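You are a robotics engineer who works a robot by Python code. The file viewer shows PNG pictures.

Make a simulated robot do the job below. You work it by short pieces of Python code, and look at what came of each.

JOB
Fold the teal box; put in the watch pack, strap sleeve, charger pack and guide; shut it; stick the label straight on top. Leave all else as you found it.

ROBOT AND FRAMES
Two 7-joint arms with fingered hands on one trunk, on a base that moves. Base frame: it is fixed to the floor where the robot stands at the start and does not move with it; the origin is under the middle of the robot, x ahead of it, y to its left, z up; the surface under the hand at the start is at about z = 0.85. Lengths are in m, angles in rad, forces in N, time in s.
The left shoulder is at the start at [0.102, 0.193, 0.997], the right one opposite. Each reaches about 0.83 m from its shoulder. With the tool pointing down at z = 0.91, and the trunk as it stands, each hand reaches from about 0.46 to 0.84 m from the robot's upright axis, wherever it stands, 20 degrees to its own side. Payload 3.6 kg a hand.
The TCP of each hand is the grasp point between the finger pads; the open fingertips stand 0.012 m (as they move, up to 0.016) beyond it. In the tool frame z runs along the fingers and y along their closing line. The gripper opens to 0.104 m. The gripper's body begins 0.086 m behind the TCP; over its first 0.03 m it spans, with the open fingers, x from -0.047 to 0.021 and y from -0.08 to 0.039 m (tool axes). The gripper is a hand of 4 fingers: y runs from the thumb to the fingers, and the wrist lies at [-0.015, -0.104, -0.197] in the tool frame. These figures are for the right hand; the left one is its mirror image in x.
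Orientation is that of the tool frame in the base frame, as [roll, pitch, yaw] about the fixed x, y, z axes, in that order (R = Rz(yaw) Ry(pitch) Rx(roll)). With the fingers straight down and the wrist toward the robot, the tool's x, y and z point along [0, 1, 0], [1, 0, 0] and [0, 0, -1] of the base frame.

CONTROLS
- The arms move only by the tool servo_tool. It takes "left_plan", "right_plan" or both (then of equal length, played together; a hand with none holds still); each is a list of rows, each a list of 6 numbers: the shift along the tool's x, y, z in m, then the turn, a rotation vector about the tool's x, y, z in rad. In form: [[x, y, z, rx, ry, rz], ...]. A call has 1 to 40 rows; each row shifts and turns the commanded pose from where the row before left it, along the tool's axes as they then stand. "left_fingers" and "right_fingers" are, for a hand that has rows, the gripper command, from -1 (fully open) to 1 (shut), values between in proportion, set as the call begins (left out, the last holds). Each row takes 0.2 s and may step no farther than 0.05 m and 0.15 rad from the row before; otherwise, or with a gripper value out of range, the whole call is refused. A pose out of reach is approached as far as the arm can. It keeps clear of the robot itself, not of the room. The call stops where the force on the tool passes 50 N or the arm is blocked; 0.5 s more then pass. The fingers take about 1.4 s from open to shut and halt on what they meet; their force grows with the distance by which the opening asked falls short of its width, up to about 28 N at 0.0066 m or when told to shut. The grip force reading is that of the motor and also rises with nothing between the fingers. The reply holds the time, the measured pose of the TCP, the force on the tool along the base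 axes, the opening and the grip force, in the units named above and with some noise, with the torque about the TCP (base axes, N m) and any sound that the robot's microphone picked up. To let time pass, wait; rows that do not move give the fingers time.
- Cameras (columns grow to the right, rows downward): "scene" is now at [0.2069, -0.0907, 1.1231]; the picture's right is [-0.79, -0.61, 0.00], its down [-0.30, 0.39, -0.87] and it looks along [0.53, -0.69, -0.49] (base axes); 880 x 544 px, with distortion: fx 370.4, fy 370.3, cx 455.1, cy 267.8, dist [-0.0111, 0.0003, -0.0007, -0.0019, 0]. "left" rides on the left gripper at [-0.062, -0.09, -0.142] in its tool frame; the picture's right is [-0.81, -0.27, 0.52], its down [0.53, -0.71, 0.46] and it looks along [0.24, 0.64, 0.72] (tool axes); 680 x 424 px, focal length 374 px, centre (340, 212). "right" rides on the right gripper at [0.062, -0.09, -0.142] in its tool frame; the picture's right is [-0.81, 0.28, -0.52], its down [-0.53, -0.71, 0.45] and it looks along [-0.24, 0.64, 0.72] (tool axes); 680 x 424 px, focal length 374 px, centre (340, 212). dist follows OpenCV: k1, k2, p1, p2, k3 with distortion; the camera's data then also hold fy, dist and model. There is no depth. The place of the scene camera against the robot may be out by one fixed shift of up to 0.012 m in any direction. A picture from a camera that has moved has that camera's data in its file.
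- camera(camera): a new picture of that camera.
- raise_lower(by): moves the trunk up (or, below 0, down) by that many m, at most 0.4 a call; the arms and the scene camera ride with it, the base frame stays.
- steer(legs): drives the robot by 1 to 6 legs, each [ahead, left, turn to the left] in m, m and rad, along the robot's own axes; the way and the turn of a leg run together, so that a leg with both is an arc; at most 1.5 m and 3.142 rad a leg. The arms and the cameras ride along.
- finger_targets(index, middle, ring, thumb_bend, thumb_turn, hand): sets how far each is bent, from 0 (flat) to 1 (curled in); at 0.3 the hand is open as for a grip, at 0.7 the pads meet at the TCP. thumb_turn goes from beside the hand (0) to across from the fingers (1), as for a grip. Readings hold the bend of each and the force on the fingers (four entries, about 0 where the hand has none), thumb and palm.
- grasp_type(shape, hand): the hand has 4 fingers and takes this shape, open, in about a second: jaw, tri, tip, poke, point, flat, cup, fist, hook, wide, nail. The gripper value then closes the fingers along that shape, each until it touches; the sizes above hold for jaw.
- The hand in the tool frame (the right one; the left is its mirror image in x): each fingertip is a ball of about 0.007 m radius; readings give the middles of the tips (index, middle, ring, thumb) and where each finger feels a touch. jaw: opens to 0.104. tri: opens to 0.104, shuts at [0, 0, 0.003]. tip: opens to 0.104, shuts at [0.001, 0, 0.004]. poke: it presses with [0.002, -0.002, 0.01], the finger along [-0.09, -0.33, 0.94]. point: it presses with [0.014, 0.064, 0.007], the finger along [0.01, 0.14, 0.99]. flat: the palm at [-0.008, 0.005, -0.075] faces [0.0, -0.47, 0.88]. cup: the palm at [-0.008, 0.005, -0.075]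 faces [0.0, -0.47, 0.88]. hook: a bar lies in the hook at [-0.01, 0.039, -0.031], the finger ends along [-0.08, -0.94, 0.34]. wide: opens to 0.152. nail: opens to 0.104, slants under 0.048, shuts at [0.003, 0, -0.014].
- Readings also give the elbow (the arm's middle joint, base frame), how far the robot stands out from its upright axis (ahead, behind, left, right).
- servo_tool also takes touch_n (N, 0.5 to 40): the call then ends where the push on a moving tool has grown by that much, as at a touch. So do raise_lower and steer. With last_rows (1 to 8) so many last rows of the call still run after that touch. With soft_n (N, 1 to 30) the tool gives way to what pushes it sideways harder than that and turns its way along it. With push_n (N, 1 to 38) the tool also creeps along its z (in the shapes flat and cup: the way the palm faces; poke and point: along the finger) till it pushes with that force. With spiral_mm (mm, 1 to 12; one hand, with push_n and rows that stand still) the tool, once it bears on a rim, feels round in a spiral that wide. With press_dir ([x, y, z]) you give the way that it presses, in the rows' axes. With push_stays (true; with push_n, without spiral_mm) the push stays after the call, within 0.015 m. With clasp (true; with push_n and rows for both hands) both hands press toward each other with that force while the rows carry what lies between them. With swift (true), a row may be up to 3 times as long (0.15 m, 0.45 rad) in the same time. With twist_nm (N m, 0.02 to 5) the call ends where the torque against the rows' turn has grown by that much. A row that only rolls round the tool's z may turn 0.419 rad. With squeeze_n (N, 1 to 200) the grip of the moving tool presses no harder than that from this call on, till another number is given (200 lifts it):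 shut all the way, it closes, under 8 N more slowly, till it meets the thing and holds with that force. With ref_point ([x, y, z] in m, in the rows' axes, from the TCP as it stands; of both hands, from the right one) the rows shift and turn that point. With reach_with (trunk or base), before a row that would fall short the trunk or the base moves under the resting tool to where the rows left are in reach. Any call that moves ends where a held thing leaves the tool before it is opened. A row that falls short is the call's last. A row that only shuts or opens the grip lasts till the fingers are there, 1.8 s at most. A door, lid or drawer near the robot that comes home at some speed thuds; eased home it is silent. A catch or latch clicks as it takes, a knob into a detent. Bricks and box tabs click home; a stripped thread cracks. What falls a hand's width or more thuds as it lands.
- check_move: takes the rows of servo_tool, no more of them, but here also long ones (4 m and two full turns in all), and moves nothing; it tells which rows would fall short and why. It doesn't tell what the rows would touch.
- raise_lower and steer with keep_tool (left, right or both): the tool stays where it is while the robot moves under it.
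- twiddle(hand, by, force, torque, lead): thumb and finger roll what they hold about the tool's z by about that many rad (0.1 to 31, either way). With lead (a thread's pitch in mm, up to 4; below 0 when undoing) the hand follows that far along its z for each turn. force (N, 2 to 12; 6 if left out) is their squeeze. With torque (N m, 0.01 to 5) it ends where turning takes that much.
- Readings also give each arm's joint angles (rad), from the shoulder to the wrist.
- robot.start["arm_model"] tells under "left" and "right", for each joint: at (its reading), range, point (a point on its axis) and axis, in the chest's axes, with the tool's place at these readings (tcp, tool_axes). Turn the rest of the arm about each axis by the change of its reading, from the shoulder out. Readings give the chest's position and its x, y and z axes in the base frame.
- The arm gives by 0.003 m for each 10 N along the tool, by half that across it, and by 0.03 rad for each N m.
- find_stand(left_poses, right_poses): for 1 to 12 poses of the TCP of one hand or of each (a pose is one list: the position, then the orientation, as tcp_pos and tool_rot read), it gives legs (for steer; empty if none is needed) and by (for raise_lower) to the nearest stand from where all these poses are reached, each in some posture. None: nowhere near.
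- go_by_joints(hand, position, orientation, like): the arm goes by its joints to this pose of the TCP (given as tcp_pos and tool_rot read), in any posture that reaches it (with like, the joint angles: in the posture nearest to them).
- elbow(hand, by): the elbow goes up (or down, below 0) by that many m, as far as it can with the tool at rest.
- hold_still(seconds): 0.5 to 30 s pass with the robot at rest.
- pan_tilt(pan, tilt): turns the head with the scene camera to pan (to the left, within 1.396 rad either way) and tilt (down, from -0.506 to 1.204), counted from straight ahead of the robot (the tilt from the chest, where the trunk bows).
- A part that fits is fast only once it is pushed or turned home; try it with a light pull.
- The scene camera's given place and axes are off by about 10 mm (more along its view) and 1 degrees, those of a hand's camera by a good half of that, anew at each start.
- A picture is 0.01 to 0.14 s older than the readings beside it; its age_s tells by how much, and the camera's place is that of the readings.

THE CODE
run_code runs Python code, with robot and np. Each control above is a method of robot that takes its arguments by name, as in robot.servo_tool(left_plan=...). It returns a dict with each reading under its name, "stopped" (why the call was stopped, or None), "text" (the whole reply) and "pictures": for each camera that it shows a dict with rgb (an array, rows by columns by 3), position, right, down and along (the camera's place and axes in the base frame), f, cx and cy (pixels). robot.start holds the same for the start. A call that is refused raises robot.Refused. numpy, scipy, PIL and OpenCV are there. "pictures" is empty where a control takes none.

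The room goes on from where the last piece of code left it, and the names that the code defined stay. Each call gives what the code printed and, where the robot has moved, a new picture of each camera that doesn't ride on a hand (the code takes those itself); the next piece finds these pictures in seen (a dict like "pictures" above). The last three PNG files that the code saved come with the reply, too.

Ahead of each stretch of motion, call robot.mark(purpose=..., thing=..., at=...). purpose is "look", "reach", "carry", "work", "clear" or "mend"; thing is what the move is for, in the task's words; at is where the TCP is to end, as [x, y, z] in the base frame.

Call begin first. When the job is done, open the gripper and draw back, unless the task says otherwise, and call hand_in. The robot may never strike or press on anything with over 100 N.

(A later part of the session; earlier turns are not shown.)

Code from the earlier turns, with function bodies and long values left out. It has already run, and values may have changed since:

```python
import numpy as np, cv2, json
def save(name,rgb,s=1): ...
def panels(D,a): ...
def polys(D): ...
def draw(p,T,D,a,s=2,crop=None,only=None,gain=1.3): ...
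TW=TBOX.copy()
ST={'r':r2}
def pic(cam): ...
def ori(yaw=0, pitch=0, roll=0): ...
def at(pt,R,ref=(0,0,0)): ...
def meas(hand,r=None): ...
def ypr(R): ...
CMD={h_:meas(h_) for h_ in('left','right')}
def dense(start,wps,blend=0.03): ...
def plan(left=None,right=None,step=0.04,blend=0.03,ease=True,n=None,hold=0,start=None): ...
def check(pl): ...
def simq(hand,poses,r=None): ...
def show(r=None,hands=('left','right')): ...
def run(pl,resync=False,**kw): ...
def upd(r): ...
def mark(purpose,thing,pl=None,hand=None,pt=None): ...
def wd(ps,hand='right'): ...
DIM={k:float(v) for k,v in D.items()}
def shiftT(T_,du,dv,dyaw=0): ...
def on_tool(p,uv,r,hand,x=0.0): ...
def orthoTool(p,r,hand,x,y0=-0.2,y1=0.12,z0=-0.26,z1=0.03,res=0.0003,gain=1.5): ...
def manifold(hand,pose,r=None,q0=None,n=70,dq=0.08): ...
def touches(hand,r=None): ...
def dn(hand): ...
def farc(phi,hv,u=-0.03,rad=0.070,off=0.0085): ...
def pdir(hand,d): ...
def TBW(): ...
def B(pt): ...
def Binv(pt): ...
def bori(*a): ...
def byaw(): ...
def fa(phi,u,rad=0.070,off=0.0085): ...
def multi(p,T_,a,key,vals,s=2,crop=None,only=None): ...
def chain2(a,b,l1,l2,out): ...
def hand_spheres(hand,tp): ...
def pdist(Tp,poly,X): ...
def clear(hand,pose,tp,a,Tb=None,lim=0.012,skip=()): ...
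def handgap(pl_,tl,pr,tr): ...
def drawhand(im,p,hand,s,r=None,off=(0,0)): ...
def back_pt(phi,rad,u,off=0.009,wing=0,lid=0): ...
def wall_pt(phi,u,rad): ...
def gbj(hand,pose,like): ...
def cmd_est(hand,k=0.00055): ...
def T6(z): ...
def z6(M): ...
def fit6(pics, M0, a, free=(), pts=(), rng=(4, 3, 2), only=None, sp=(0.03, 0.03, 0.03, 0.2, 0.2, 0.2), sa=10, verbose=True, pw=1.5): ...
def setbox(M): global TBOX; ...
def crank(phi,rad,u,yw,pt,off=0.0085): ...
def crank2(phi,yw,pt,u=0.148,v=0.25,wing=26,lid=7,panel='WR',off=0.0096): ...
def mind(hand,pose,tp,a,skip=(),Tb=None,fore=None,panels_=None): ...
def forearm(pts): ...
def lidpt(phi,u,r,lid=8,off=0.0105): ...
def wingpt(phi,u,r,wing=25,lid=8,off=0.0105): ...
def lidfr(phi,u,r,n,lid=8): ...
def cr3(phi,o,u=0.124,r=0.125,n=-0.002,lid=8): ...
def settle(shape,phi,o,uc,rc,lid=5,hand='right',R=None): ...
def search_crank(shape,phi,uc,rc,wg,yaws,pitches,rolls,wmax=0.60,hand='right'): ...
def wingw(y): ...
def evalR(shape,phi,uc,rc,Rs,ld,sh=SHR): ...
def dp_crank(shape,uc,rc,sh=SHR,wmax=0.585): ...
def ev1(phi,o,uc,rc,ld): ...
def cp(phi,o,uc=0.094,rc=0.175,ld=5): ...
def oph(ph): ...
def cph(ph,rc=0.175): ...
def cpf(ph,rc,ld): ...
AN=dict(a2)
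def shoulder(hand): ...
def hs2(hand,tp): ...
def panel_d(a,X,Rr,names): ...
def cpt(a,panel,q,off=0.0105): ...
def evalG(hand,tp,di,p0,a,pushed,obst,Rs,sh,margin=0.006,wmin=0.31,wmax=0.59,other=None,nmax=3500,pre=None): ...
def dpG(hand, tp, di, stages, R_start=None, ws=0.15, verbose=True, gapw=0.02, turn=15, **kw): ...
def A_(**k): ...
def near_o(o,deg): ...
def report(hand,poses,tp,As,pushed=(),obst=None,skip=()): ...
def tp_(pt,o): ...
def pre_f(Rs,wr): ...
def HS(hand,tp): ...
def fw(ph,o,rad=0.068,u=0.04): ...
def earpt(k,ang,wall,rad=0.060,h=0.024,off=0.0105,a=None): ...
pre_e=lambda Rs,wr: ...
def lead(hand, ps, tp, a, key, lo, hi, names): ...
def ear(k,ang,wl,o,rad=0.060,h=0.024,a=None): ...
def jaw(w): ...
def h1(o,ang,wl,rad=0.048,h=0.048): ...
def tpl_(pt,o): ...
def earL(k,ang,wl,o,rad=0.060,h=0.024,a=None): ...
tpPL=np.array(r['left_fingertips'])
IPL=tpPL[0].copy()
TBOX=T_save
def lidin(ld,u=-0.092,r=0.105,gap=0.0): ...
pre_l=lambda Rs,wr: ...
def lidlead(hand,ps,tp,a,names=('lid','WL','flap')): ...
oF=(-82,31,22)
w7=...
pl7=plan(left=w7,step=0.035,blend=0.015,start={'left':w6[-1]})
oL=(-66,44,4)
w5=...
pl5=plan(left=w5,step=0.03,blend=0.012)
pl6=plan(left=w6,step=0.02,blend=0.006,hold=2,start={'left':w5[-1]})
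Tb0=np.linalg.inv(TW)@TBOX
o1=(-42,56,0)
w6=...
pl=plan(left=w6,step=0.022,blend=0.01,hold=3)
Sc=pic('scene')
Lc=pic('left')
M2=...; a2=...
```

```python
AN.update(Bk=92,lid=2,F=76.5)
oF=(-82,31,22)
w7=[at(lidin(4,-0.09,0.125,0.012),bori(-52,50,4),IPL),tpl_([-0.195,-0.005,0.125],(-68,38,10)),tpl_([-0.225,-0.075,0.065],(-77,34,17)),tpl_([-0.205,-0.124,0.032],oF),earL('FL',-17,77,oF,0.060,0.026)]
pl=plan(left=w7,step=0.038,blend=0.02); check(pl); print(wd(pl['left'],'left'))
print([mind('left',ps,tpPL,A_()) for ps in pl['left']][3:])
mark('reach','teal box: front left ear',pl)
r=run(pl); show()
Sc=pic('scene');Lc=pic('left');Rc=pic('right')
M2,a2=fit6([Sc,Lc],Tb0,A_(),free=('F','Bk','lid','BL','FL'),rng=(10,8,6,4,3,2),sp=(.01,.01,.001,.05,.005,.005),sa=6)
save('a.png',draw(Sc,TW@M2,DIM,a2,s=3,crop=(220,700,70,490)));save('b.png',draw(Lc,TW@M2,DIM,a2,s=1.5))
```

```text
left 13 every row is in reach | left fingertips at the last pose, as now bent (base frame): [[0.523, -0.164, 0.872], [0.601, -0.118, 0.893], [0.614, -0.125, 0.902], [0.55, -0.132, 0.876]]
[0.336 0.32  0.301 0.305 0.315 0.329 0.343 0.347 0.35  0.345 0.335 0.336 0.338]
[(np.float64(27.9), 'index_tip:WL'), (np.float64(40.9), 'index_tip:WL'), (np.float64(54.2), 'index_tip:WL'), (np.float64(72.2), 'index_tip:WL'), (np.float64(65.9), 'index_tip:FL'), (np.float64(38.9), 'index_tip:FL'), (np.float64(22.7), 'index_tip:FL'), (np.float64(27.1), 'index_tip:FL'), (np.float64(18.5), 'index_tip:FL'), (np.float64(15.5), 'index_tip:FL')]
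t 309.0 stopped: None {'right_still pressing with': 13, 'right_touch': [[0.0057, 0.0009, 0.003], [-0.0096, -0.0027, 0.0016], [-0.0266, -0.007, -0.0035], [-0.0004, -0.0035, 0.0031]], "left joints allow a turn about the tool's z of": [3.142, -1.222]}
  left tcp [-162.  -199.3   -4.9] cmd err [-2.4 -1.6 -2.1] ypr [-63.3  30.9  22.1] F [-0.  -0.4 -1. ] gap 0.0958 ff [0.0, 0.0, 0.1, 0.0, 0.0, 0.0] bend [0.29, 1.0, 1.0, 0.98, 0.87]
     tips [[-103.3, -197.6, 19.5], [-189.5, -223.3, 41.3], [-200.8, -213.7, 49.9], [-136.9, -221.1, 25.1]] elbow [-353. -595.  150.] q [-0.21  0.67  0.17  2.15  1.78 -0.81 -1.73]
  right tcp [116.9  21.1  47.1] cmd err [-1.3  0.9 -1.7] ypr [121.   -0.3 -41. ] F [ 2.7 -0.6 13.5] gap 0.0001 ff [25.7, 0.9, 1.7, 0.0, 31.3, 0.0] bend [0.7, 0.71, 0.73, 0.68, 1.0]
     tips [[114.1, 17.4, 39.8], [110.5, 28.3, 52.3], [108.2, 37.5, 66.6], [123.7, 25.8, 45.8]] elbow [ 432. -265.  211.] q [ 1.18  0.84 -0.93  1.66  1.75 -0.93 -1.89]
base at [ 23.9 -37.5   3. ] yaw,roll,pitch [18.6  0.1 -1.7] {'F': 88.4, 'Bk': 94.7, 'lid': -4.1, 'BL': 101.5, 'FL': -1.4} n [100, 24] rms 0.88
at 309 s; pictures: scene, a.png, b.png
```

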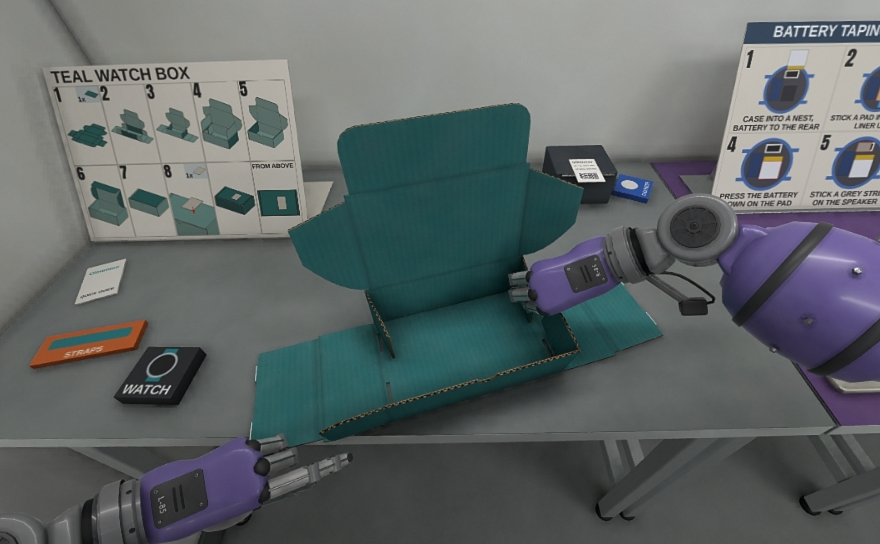

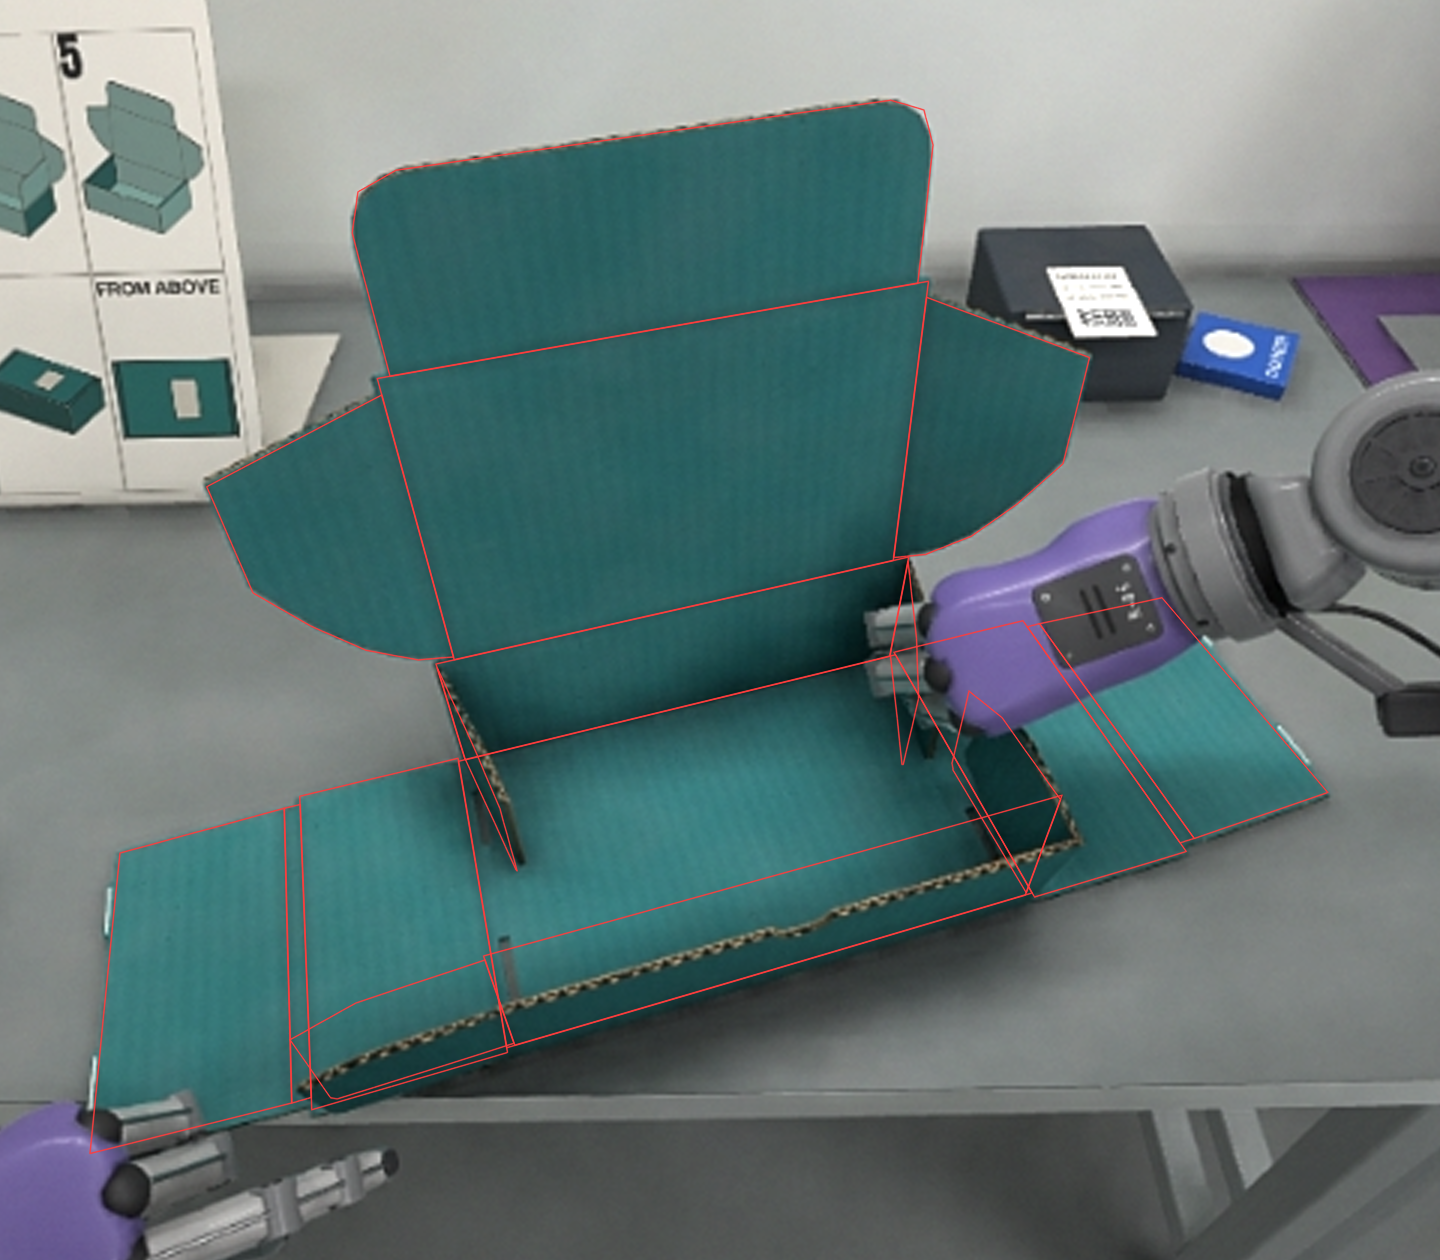

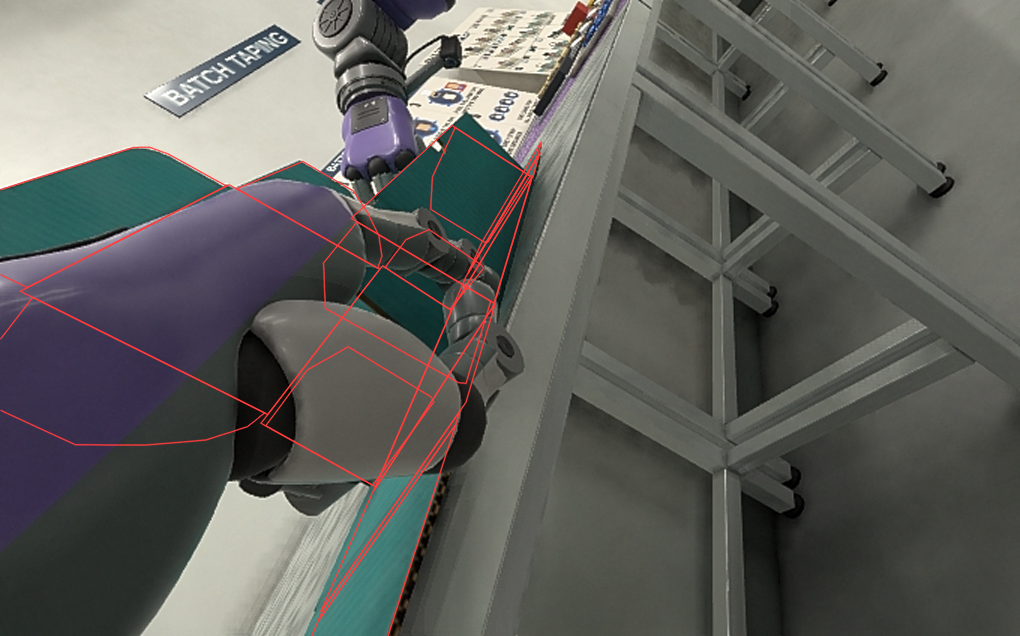

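```python
setbox(T6([0.0243,-0.0380,0,np.radians(18.7),0,0])); Tb0=np.linalg.inv(TW)@TBOX
AN.update(Bk=92,lid=-2,F=77,BL=101)
mark('work','teal box: hold it by the back right ear',pt=CMD['right'][0])
CMD['right']=meas('right')
r=run({'right':[CMD['right']]*2},resync=True,push_n=20,press_dir=dn('right'),push_stays=True)
eF=[(-3,77,(-82,31,22)),(12,79,(-83,31,22)),(28,80,(-84,31,22)),(45,80,(-84,30,22)),(62,80,(-85,30,21)),(80,79,(-85,30,21)),(98,78,(-86,30,21)),(116,77,(-87,30,20)),(132,76,(-88,29,19)),(148,75,(-89,28,18))]
w2=[earL('FL',an,wl,o,h=np.interp(an,[0,90],[0.028,0.019])) for an,wl,o in eF]
print([mind('left',ps,tpPL,A_(F=wl,FL=an),skip=('index_tip',)) for ps,(an,wl,o) in zip(w2,eF)])
pl=plan(left=w2,step=0.02,blend=0.006,hold=4); check(pl)
mark('work','teal box: fold the front left ear in',pl)
r=run(pl); show()
Sc=pic('scene');Lc=pic('left');Rc=pic('right')
M2,a2=fit6([Sc,Lc],Tb0,A_(F=75,FL=146),free=('F','Bk','lid','BL','FL'),rng=(5,3,2),sp=(.01,.01,.001,.05,.003,.003),sa=3)
save('a.png',draw(Sc,TW@M2,DIM,a2,s=3,crop=(220,700,70,490)));save('b.png',draw(Lc,TW@M2,DIM,a2,s=1.5))
```

```text
[(np.float64(7.8), 'index:FL'), (np.float64(12.1), 'index:FL'), (np.float64(12.4), 'thumb:R2L'), (np.float64(14.6), 'thumb:R2L'), (np.float64(15.2), 'thumb:R2L'), (np.float64(16.0), 'thumb:R1L'), (np.float64(16.7), 'thumb:SL'), (np.float64(17.2), 'thumb:SL'), (np.float64(15.8), 'index:FL'), (np.float64(11.4), 'index:FL')]
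left 15 every row is in reach | left fingertips at the last pose, as now bent (base frame): [[0.477, -0.274, 0.881], [0.559, -0.239, 0.906], [0.571, -0.248, 0.914], [0.506, -0.246, 0.888]]
t 313.2 stopped: None {'left_mean force': [0.59, -0.21, 0.15], 'left_touch': [[-0.0189, 0.0697, 0.0051], None, None, None], 'right_mean force': [-3.98, -1.78, 18.68], 'right_still pressing with': 20, 'right_touch': [[0.0068, 0.0017, 0.0038], [-0.0097, -0.0028, 0.0025], [-0.026, -0.0062, -0.0023], [-0.0001, -0.0033, 0.0033]], "left joints allow a turn about the tool's z of": [4.189, -1.222]}
  left tcp [ -89.1 -100.1    7.2] cmd err [-1.3 -2.5 -0.7] ypr [-70.4  27.7  18.2] F [-0.7  0.1  1.2] gap 0.0001 ff [0.7, 0.0, 0.1, 0.0, 0.1, 0.0] bend [0.28, 1.0, 1.0, 0.98, 0.87]
     tips [[-28.2, -103.1, 31.6], [-117.7, -117.4, 55.8], [-127.7, -105.9, 63.6], [-65.6, -121.9, 38.5]] elbow [-353. -454.  117.] q [ 0.38  0.68 -0.26  1.99  1.5  -0.86 -1.3 ]
  right tcp [117.2  21.2  47.5] cmd err [0.2 0.  0.8] ypr [120.9  -0.3 -41.3] F [ 4.1  1.5 19.2] gap 0.0001 ff [20.1, 6.1, 0.7, 0.1, 31.0, 0.0] bend [0.7, 0.71, 0.72, 0.68, 1.0]
     tips [[113.6, 17.4, 40.2], [110.5, 28.0, 51.6], [107.5, 38.7, 66.1], [123.0, 25.4, 45.0]] elbow [ 432. -265.  211.] q [ 1.18  0.84 -0.93  1.66  1.76 -0.93 -1.9 ]
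base at [ 23.7 -36.7   1.1] yaw,roll,pitch [18.5 -0.  -0.6] {'F': 74.1, 'Bk': 93.7, 'lid': -4.1, 'BL': 101.5, 'FL': 145.3} n [108, 21] rms 0.78
at 313 s; pictures: scene, a.png, b.png
```

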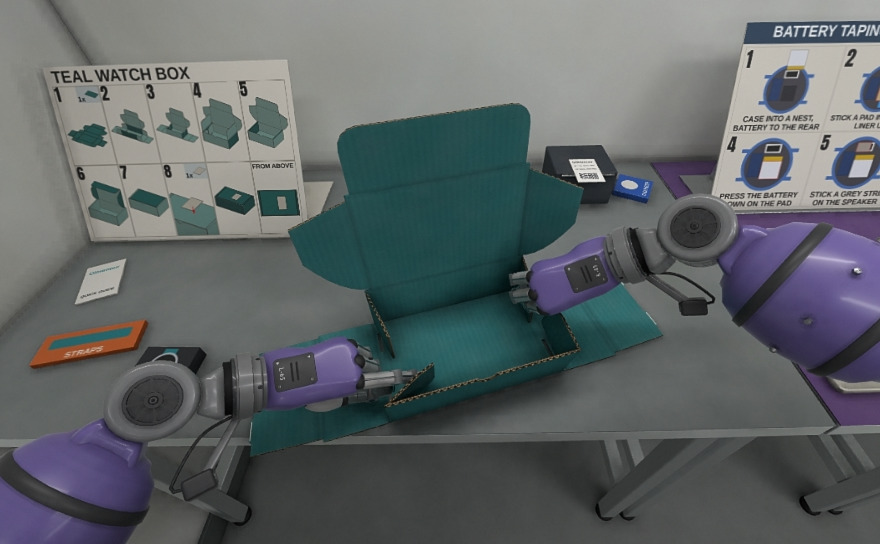

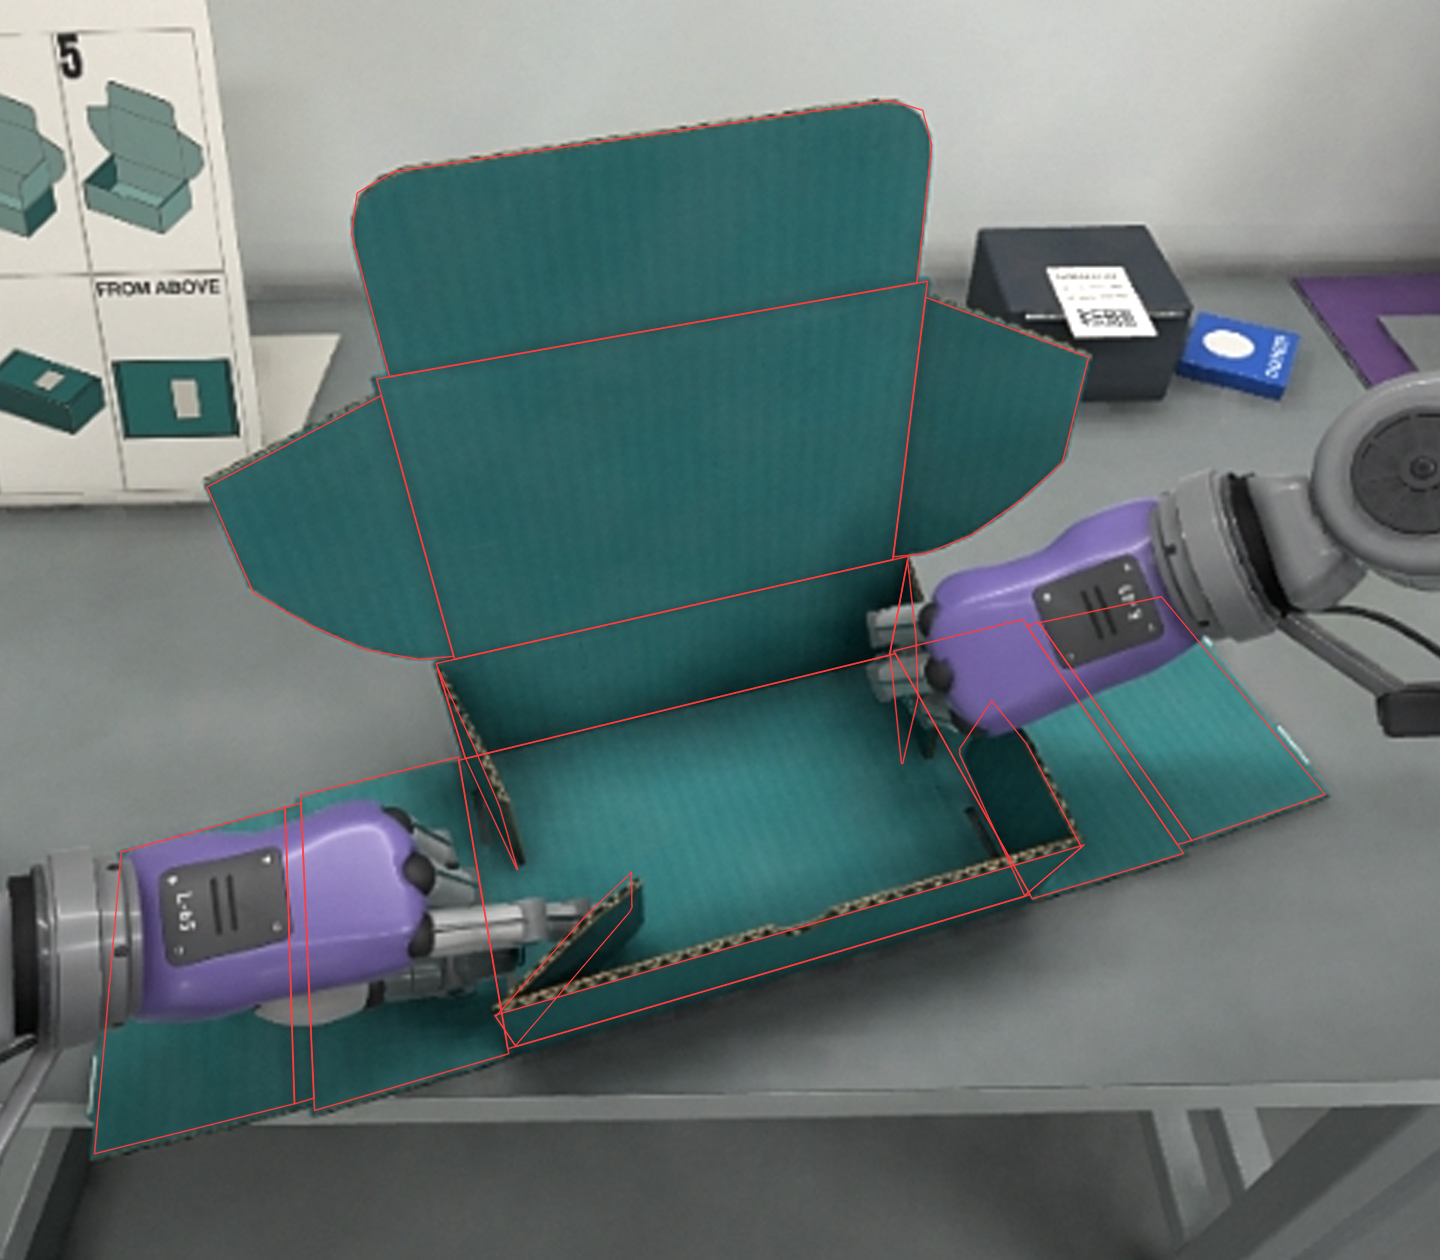

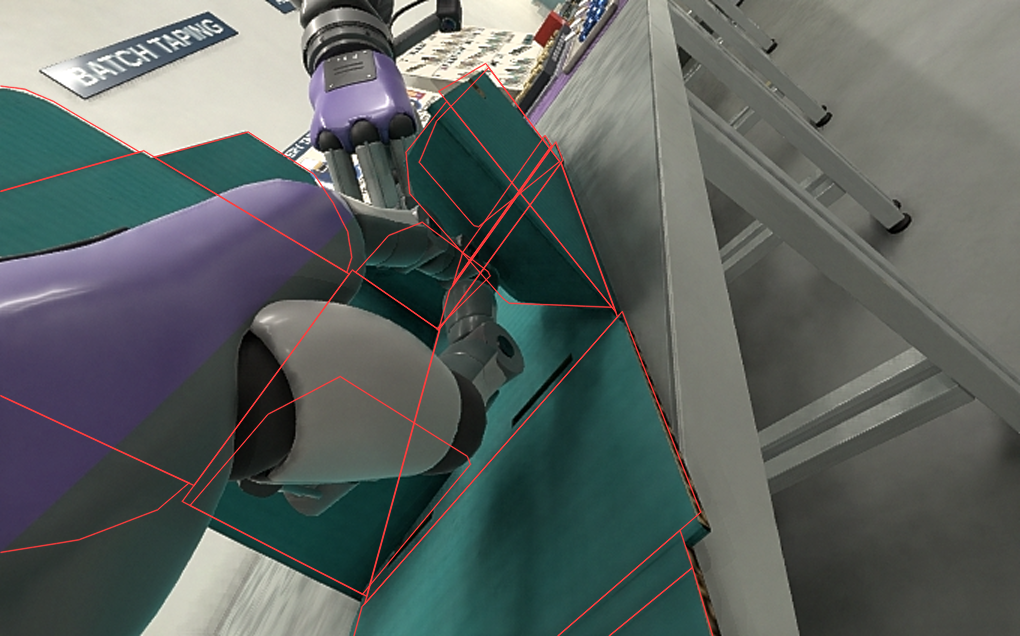

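```python
setbox(T6([0.0240,-0.0372,0,np.radians(18.55),0,0])); Tb0=np.linalg.inv(TW)@TBOX
AN.update(Bk=92,lid=-2,F=75,BL=101,FL=88)
tpRn=np.array(ST['r']['right_fingertips'])
print([mind('right',meas('right'),tpRn,A_(F=f),panels_=('FR','F')) for f in (75,84,91)])
def fwl(ph,o,rad=0.068,u=-0.075): return at(cpt(A_(F=ph),'F',(u,-0.0764-rad)),bori(*o),IPL)
oW=(-72,42,10)
w8=[earL('FL',125,76,(-87,29,19),0.060,0.019),earL('FL',98,76,(-85,30,19),0.060,0.019),tpl_([-0.152,-0.03,0.04],(-82,33,17)),tpl_([-0.148,-0.108,0.06],(-77,38,13)),fwl(64,oW,0.066,-0.095),fwl(72,oW,0.068,-0.08)]
w9=[fwl(82,oW),fwl(92.5,oW)]
pl8=plan(left=w8,step=0.03,blend=0.012)
report('left',pl8['left'][3:]+w9,tpPL,[A_()]*len(pl8['left'][3:])+[A_(F=82),A_(F=91)],pushed=('F','FL'),obst=('F','FL','SL','R2L','WL'),skip=('index_tip',))
def spt(S,r1=0,r2=0,ub=0.262,v=-0.055,off=0.0105):
    a=A_(F=84,SL=S,R1L=r1,R2L=r2); return cpt(a,'R2L',(-ub,v),off),a
print(spt(0,0,0,0.268,-0.063)[0])
st=[]
for S,ub,v in ((0,0.268,-0.063),(12,0.265,-0.058),(28,0.262,-0.05),(45,0.262,-0.042),(65,0.262,-0.03),(88,0.262,-0.02)):
    p_,a=spt(S,ub=ub,v=v,off=0.0105+(0.002 if S==0 else 0)); st.append((S,p_,a,('R2L','R1L','SL'),('F','WL','FL')))
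psS=dpG('left',tpPL,0,st,R_start=bori(-65,52,0),ws=0.5,pre=lambda Rs,wr:(wr[:,2]>-0.08)&(wr[:,0]<-0.25),gapw=0.012)
print([ypr(TBW()[:3,:3].T@p_[1]) for p_ in psS])
```

```text
[(np.float64(11.8), 'index:FR'), (np.float64(9.2), 'index:FR'), (np.float64(7.6), 'index_tip:FR')]
   [-145.  -28.   39.] [-64.   32.4  17.4] (np.float64(17.4), 'index_tip:FL') (np.float64(19.3), 'thumb:R2L') [ 0.2  0.8 -0.   1.9  1.8 -0.8 -1.5] 0.0 [0.389]
   [-151.  -50.   45.] [-62.1  34.3  16. ] (np.float64(24.1), 'index_tip:FL') (np.float64(23.3), 'thumb:R2L') [ 0.1  0.8  0.   2.   1.9 -0.8 -1.6] 0.0 [0.373]
   [-150.  -75.   52.] [-60.5  35.9  14.7] (np.float64(23.6), 'index_tip:FL') (np.float64(31.4), 'thumb:R2L') [-0.   0.7  0.1  2.1  1.9 -0.8 -1.6] 0.0 [0.353]
   [-148. -100.   58.] [-58.9  37.5  13.4] (np.float64(24.0), 'index_tip:FL') (np.float64(48.3), 'thumb:SL') [-0.2  0.7  0.1  2.2  1.9 -0.7 -1.6] 0.0 [0.335]
   [-129. -110.   59.] [-56.6  39.5  12. ] (np.float64(13.3), 'index_tip:F') (np.float64(37.2), 'index:FL') [-0.2  0.7  0.1  2.2  1.8 -0.7 -1.6] 0.0 [0.326]
   [-104. -114.   58.] [-54.3  41.3  10.5] (np.float64(11.2), 'index_tip:F') (np.float64(21.1), 'index:F') [-0.1  0.6 -0.   2.2  1.8 -0.6 -1.5] 0.0 [0.323]
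   [ -87. -111.   61.] [-53.5  42.   10. ] (np.float64(7.5), 'index_tip:F') (np.float64(13.7), 'index:F') [-0.1  0.6 -0.1  2.2  1.7 -0.6 -1.4] 0.0 [0.321]
   [ -80. -107.   64.] [-53.5  42.   10. ] (np.float64(3.5), 'index_tip:F') (np.float64(11.5), 'index:F') [-0.1  0.6 -0.1  2.2  1.6 -0.6 -1.4] 0.0 [0.32]
   [-75. -96.  69.] [-53.5  42.   10. ] (np.float64(0.0), 'index_tip:F') (np.float64(10.8), 'index:F') [-0.   0.6 -0.1  2.2  1.6 -0.6 -1.3] 0.0 [0.322]
   [-75. -84.  71.] [-53.5  42.   10. ] (np.float64(-1.8), 'index_tip:F') (np.float64(11.4), 'index:F') [ 0.   0.6 -0.1  2.2  1.6 -0.6 -1.3] 0.0 [0.328]
[-0.21   -0.1822 -0.0075]
cost 4.6
   0 133 [-24.5  70.8  37.1] {'gap': 0.022, 'w': 0.494, 'bend': 69.852, 'wz': -0.066} [-0.   0.3  0.4  1.4  2.4 -1.3 -2.8] 0.0
   12 222 [-20.3  78.5  34.5] {'gap': 0.019, 'w': 0.491, 'bend': 73.686, 'wz': -0.063} [-0.   0.2  0.4  1.4  2.5 -1.4 -2.8] 0.0
   28 595 [-20.3  78.5  34.5] {'gap': 0.017, 'w': 0.457, 'bend': 66.366, 'wz': -0.025} [-0.   0.2  0.4  1.6  2.5 -1.2 -2.7] 0.0
   45 998 [-20.3  78.5  34.5] {'gap': 0.021, 'w': 0.422, 'bend': 58.231, 'wz': 0.011} [-0.1  0.2  0.4  1.8  2.4 -1.1 -2.6] 0.0
   65 1068 [-20.3  78.5  34.5] {'gap': 0.026, 'w': 0.391, 'bend': 48.557, 'wz': 0.043} [-0.   0.2  0.3  1.9  2.4 -1.  -2.5] 0.0
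   88 895 [-20.3  78.5  34.5] {'gap': 0.029, 'w': 0.373, 'bend': 40.138, 'wz': 0.06} [ 0.   0.2  0.2  2.   2.3 -0.8 -2.5] 0.0
[array([-43. ,  70.8,  37.1]), array([-38.9,  78.5,  34.5]), array([-38.9,  78.5,  34.5]), array([-38.9,  78.5,  34.5]), array([-38.9,  78.5,  34.5]), array([-38.9,  78.5,  34.5])]
at 313 s; pictures: none, as the robot has not moved
```

```python
def sp_(S,o,ub=0.262,v=-0.055,off=0.0105,r1=0,r2=0): return at(spt(S,r1,r2,ub,v,off)[0],bori(*o),IPL)
oU=(-58,56,8)
sq=[(0,oU,0.268,-0.063),(6,oU,0.267,-0.061),(14,(-60,56,7),0.265,-0.057),(24,(-64,56,5),0.263,-0.052),(35,(-69,56,3),0.262,-0.046),(47,(-75,56,1),0.261,-0.040),(60,(-81,55,0),0.260,-0.033),(74,(-86,54,0),0.258,-0.026),(88,(-88,52,0),0.256,-0.020)]
wS=[sp_(S,o,ub,v) for S,o,ub,v in sq]
w10=[fwl(70,(-70,44,10),0.062,-0.09),tpl_([-0.20,-0.125,0.02],(-63,52,9)),tpl_([-0.262,-0.10,-0.016],oU),sp_(0,oU,0.268,-0.064,off=0.0165)]
pl10=plan(left=w10,step=0.03,blend=0.012,start={'left':w9[-1]})
report('left',pl10['left']+wS,tpPL,[A_(F=84)]*len(pl10['left'])+[A_(F=84,SL=S) for S,o,ub,v in sq],pushed=('R2L','R1L','SL'),obst=('F','FL','R2L','SL','WL'),skip=('index_tip',))
check(plan(left=w8+w9+w10+wS,step=0.04,blend=0.01))
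```

```text
[-79. -90.  68.] [-52.9  42.5  10. ] (np.float64(47.9), 'thumb:SL') (np.float64(7.2), 'index:F') [-0.   0.6 -0.1  2.2  1.6 -0.6 -1.4] 0.0 [0.328]
   [ -89. -105.   59.] [-51.7  43.8  10. ] (np.float64(43.3), 'ring:SL') (np.float64(19.8), 'index:F') [-0.1  0.5 -0.1  2.2  1.7 -0.6 -1.5] 0.0 [0.329]
   [-114. -111.   49.] [-49.9  45.8   9.9] (np.float64(34.9), 'ring:SL') (np.float64(34.9), 'ring:SL') [-0.2  0.5  0.   2.1  1.9 -0.7 -1.7] 0.0 [0.341]
   [-141. -116.   40.] [-48.2  47.8   9.7] (np.float64(33.5), 'ring:R2L') (np.float64(33.5), 'ring:R2L') [-0.2  0.4  0.1  2.1  2.  -0.8 -1.9] 0.0 [0.356]
   [-168. -120.   31.] [-46.4  49.7   9.4] (np.float64(34.1), 'ring:R2L') (np.float64(34.1), 'ring:R2L') [-0.3  0.4  0.2  2.   2.1 -0.9 -2. ] 0.0 [0.374]
   [-195. -124.   22.] [-44.7  51.7   9.1] (np.float64(38.8), 'ring:R2L') (np.float64(38.8), 'ring:R2L') [-0.3  0.4  0.3  1.9  2.2 -1.  -2.1] 0.0 [0.394]
   [-220. -117.    8.] [-42.8  53.3   8.7] (np.float64(36.8), 'index_tip:R2L') (np.float64(40.5), 'ring:R2L') [-0.3  0.4  0.3  1.8  2.3 -1.  -2.1] 0.0 [0.42]
   [-244. -107.   -5.] [-40.9  54.8   8.3] (np.float64(28.3), 'index_tip:R2L') (np.float64(45.1), 'index:R2L') [-0.2  0.3  0.3  1.7  2.3 -1.1 -2.2] 0.0 [0.446]
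   [-263.  -92.  -15.] [-39.5  56.    8. ] (np.float64(18.3), 'index_tip:R2L') (np.float64(32.7), 'index:R2L') [-0.2  0.4  0.3  1.6  2.4 -1.2 -2.2] 0.0 [0.469]
   [-267.  -72.  -14.] [-39.5  56.    8. ] (np.float64(4.3), 'index_tip:R2L') (np.float64(17.1), 'index:R2L') [-0.1  0.4  0.3  1.5  2.4 -1.2 -2.2] 0.0 [0.476]
   [-268.  -64.  -13.] [-39.5  56.    8. ] (np.float64(-0.2), 'index_tip:R2L') (np.float64(12.6), 'index:R2L') [-0.1  0.4  0.3  1.5  2.4 -1.2 -2.2] 0.0 [0.479]
   [-268.  -63.   -7.] [-39.5  56.    8. ] (np.float64(-5.0), 'index_tip:R2L') (np.float64(12.4), 'index:R2L') [-0.1  0.4  0.3  1.5  2.4 -1.2 -2.2] 0.0 [0.474]
   [-267.  -61.    8.] [-39.5  56.    8. ] (np.float64(-4.2), 'index_tip:R2L') (np.float64(11.4), 'index:R2L') [-0.1  0.4  0.3  1.6  2.4 -1.1 -2.1] 0.0 [0.462]
   [-263.  -57.   28.] [-41.4  56.    7. ] (np.float64(-3.2), 'index_tip:R2L') (np.float64(9.8), 'index:R2L') [-0.1  0.5  0.3  1.6  2.4 -1.1 -2.1] 0.0 [0.451]
   [-255.  -52.   52.] [-45.4  56.    5. ] (np.float64(-0.5), 'index_tip:R2L') (np.float64(10.8), 'index:R2L') [-0.1  0.5  0.3  1.7  2.4 -1.1 -2. ] 0.0 [0.441]
   [-242.  -46.   77.] [-50.4  56.    3. ] (np.float64(0.0), 'index_tip:R2L') (np.float64(14.2), 'index:R2L') [-0.1  0.6  0.3  1.7  2.4 -1.1 -1.9] 0.0 [0.435]
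   [-223.  -40.  100.] [-56.4  56.    1. ] (np.float64(0.0), 'index_tip:R2L') (np.float64(18.4), 'index:R2L') [ 0.   0.7  0.2  1.7  2.4 -1.1 -1.8] 0.0 [0.432]
   [-198.  -33.  120.] [-62.4  55.    0. ] (np.float64(-0.0), 'index_tip:R2L') (np.float64(22.7), 'index:R2L') [ 0.1  0.7  0.1  1.7  2.4 -1.1 -1.7] 0.0 [0.431]
   [-167.  -26.  134.] [-67.4  54.    0. ] (np.float64(0.0), 'index_tip:R2L') (np.float64(27.2), 'index:R2L') [ 0.3  0.8 -0.   1.7  2.3 -1.1 -1.6] 0.0 [0.432]
   [-134.  -20.  140.] [-69.4  52.    0. ] (np.float64(0.0), 'index_tip:R2L') (np.float64(31.4), 'index:R2L') [ 0.4  0.8 -0.1  1.8  2.3 -1.1 -1.5] 0.0 [0.428]
left 21 every row is in reach | left fingertips at the last pose, as now bent (base frame): [[0.542, -0.26, 0.991], [0.628, -0.228, 0.971], [0.642, -0.238, 0.971], [0.573, -0.233, 0.981]]
at 313 s; pictures: scene
```

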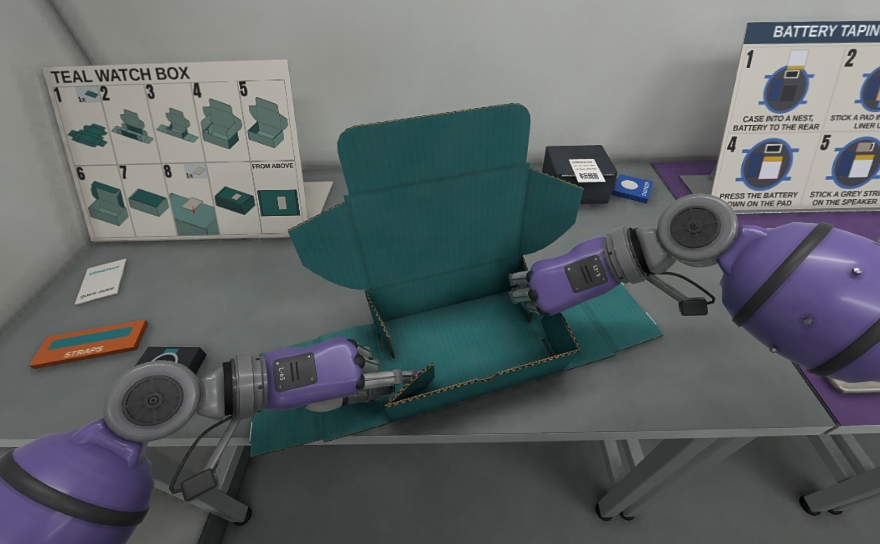

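```python
import inspect
print(AN)
for nme in ['w8','w9','w10','wS','sq']:
    v=globals().get(nme)
    print(nme, type(v), len(v) if v is not None else None)
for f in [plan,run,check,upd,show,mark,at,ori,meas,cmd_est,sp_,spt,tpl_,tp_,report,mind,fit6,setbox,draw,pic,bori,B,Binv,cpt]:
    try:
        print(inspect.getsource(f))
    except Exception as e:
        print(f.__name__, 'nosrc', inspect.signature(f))
```

```text
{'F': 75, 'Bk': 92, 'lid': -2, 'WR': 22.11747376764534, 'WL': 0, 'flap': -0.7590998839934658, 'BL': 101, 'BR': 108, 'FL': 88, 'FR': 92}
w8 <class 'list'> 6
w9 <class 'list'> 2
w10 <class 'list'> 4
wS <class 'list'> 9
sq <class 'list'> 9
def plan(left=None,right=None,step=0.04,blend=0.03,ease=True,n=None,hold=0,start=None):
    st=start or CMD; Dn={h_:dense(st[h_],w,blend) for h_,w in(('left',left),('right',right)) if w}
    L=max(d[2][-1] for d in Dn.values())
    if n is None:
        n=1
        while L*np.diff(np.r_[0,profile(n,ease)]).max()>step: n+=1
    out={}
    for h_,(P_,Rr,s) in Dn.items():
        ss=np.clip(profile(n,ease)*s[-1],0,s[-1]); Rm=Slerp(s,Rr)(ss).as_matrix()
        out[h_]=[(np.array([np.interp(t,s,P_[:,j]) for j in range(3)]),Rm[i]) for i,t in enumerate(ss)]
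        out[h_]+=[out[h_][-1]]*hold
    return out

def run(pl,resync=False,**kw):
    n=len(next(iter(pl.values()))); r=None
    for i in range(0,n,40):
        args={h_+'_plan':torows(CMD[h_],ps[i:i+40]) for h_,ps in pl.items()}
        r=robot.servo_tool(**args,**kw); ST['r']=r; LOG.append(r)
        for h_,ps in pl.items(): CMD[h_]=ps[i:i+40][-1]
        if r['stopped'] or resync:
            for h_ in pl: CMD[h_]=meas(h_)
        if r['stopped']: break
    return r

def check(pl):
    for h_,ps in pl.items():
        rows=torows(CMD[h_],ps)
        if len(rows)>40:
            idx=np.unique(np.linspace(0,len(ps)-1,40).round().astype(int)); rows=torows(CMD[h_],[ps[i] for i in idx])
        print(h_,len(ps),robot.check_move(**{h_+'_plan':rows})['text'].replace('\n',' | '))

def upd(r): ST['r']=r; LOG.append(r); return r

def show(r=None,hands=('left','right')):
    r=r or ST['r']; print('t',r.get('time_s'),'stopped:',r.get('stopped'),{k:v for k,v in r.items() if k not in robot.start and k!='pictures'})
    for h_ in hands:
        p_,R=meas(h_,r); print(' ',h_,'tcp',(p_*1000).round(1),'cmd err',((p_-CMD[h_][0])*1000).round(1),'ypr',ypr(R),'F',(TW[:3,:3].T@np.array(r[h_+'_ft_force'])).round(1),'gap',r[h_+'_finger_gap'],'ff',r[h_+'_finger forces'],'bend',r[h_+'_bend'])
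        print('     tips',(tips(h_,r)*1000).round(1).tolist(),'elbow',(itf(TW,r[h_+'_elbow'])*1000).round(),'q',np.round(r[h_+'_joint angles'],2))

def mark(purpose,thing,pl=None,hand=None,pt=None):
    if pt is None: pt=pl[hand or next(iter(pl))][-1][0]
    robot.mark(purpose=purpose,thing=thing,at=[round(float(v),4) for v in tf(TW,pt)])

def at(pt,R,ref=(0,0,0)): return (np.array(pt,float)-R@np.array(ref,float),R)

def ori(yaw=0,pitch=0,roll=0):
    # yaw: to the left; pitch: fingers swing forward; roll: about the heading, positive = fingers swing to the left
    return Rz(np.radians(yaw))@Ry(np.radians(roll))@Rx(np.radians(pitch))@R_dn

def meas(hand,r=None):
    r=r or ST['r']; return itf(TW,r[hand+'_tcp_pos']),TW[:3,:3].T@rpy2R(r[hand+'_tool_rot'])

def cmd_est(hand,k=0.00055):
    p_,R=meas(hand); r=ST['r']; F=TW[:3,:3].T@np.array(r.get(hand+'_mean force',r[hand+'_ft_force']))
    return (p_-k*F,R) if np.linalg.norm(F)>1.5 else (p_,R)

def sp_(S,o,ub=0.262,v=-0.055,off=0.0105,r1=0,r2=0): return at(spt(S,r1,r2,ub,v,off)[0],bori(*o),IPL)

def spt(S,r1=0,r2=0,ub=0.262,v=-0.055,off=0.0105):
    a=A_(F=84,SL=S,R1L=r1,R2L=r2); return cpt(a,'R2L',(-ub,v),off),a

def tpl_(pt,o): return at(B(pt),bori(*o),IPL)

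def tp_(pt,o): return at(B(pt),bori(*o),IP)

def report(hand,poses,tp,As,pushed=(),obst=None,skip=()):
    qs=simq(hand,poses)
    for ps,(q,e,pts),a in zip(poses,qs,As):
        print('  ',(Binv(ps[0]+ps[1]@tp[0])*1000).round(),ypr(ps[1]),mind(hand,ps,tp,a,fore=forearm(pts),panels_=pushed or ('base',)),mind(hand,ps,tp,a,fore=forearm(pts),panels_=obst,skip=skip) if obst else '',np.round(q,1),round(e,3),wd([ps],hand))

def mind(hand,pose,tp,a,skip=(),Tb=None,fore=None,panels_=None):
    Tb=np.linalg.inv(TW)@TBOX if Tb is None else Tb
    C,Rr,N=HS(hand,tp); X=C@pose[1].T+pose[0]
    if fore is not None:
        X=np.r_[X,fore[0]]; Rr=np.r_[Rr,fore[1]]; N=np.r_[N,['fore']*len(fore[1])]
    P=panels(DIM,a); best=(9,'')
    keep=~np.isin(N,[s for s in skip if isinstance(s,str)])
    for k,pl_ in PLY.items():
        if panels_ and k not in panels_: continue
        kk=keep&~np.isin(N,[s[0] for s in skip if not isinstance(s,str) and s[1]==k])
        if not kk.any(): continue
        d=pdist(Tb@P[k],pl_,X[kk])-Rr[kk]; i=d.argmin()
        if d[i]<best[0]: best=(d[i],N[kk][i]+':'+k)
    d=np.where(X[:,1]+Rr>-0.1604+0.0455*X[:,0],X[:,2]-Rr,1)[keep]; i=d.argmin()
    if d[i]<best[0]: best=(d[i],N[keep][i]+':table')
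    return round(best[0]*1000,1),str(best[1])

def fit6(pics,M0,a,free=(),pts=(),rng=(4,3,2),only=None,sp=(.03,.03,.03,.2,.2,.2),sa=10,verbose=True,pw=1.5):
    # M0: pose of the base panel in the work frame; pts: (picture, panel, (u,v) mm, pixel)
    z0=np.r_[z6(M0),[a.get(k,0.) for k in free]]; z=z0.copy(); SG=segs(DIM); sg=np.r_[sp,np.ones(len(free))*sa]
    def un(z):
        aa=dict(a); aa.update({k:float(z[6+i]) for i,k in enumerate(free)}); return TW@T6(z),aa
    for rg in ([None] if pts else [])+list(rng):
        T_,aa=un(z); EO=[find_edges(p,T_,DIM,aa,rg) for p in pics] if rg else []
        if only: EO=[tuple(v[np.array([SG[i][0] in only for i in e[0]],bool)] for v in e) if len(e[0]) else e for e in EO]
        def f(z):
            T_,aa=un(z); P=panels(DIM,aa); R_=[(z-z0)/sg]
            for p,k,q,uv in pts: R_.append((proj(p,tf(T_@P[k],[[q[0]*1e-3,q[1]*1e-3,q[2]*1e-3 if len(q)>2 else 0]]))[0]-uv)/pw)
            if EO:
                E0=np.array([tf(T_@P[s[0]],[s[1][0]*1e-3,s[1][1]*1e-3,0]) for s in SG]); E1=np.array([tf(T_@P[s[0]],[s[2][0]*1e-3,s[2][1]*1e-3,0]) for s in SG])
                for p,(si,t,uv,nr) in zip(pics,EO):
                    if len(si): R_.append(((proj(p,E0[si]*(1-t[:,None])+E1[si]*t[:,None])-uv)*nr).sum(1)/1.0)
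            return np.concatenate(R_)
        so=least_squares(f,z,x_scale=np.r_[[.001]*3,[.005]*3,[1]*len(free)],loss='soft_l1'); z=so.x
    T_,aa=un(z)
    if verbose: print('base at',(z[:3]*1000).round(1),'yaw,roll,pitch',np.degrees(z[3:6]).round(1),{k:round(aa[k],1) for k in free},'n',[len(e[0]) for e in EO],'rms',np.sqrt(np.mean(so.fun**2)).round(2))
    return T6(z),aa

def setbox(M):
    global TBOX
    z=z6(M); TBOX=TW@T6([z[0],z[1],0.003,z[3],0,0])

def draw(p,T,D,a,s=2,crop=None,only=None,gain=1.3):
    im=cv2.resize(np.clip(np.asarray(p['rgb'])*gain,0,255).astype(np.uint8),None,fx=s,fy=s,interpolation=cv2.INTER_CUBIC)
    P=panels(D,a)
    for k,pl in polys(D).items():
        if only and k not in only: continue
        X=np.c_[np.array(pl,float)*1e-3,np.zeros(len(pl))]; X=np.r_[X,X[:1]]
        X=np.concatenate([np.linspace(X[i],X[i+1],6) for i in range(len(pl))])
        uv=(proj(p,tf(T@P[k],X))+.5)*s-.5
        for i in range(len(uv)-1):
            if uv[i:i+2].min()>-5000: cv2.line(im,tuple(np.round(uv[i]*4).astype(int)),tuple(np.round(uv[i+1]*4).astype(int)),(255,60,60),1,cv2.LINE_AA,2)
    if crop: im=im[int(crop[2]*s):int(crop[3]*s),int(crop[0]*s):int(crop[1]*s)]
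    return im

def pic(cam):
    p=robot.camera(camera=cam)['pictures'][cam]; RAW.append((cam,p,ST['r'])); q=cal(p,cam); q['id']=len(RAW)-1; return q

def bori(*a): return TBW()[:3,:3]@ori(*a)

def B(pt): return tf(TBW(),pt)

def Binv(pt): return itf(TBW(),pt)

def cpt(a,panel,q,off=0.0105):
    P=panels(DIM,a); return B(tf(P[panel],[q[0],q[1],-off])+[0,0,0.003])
at 313 s; pictures: none, as the robot has not moved
```

```python
for nme in ['w8','w9','w10','wS']:
    print(nme)
    for ps in globals()[nme]:
        print('  ',(Binv(ps[0]+ps[1]@IPL)*1000).round(1),((ps[0]+ps[1]@IPL)*1000).round(1),ypr(ps[1]),ypr(TBW()[:3,:3].T@ps[1]))
print(sq)
show()
p=pic('scene'); pl_=pic('left'); pr_=pic('right')
a=A_(FL=145)
save(draw(p,TBOX,DIM,a,s=1.6),'a.png'); save(draw(pl_,TBOX,DIM,a,s=1.6),'b.png'); save(draw(pr_,TBOX,DIM,a,s=1.6),'c.png')
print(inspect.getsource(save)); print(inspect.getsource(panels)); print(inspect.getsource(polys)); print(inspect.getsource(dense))
```

```text
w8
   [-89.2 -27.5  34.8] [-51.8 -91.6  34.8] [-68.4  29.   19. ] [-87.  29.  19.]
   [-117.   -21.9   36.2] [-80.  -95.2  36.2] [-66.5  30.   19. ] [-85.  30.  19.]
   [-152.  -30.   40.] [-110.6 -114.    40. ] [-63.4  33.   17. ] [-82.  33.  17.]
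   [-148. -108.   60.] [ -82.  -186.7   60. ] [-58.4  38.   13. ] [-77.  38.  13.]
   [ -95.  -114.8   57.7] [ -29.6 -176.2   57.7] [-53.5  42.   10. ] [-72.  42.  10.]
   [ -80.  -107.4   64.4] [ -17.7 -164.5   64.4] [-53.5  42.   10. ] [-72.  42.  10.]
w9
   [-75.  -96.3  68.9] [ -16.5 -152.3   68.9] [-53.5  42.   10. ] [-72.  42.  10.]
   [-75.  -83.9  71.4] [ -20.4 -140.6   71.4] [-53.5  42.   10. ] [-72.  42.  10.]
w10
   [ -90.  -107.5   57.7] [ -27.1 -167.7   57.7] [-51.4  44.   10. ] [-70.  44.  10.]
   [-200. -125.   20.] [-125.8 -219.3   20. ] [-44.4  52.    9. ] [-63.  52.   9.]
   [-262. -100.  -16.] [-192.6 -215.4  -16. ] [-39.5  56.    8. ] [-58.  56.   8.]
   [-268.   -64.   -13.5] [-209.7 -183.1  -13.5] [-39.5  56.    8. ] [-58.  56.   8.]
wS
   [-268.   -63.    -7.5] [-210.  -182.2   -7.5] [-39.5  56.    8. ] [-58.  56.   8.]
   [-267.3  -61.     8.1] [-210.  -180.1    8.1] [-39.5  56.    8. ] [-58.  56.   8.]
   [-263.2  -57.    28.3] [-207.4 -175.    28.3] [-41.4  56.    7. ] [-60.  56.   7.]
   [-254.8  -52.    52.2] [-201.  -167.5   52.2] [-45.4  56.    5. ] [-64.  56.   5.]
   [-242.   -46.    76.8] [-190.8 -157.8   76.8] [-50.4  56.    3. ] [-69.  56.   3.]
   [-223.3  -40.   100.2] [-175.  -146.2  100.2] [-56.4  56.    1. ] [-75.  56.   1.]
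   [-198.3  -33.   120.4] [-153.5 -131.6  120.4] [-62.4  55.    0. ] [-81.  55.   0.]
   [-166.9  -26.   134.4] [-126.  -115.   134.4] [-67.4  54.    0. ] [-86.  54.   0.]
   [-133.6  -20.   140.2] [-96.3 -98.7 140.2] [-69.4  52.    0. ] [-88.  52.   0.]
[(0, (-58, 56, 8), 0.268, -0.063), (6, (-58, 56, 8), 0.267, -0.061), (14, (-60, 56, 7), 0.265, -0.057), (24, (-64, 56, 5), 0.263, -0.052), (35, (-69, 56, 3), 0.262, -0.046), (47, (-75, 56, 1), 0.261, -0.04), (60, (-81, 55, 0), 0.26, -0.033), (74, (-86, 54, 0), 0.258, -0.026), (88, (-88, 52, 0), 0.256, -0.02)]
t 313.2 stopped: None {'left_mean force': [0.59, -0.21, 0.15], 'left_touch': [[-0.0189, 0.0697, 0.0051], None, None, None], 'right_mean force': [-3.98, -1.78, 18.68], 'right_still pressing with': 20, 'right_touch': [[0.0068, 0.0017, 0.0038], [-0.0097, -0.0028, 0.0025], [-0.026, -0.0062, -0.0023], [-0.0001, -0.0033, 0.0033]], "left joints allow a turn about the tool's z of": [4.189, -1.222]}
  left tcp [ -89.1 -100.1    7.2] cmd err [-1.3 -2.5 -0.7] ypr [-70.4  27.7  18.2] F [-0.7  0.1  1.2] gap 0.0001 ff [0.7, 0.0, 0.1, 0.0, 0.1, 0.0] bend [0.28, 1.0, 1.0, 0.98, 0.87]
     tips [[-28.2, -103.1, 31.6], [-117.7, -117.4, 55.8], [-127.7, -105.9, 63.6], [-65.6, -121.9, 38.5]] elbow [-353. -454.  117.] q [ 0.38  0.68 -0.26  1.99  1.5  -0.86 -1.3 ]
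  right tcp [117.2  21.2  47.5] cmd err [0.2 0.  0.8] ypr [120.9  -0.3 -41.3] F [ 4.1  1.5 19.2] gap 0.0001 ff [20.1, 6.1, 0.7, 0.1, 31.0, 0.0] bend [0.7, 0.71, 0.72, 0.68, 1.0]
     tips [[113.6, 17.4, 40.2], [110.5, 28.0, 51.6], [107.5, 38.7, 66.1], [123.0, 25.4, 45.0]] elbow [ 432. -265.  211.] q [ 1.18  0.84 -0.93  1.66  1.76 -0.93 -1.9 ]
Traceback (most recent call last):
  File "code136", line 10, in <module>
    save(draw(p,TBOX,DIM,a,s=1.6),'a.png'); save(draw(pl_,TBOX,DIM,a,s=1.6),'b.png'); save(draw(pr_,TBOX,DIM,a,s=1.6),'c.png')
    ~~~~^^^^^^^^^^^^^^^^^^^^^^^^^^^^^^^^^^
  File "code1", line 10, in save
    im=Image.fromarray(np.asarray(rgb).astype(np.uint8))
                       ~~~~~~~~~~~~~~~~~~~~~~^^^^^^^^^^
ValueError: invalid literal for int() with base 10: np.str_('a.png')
at 313 s; pictures: none, as the robot has not moved
```

```python
save('a.png',draw(p,TBOX,DIM,a,s=1.6)); save('b.png',draw(pl_,TBOX,DIM,a,s=1.6)); save('c.png',draw(pr_,TBOX,DIM,a,s=1.6))
```

```text
at 313 s; pictures: a.png, b.png, c.png
```

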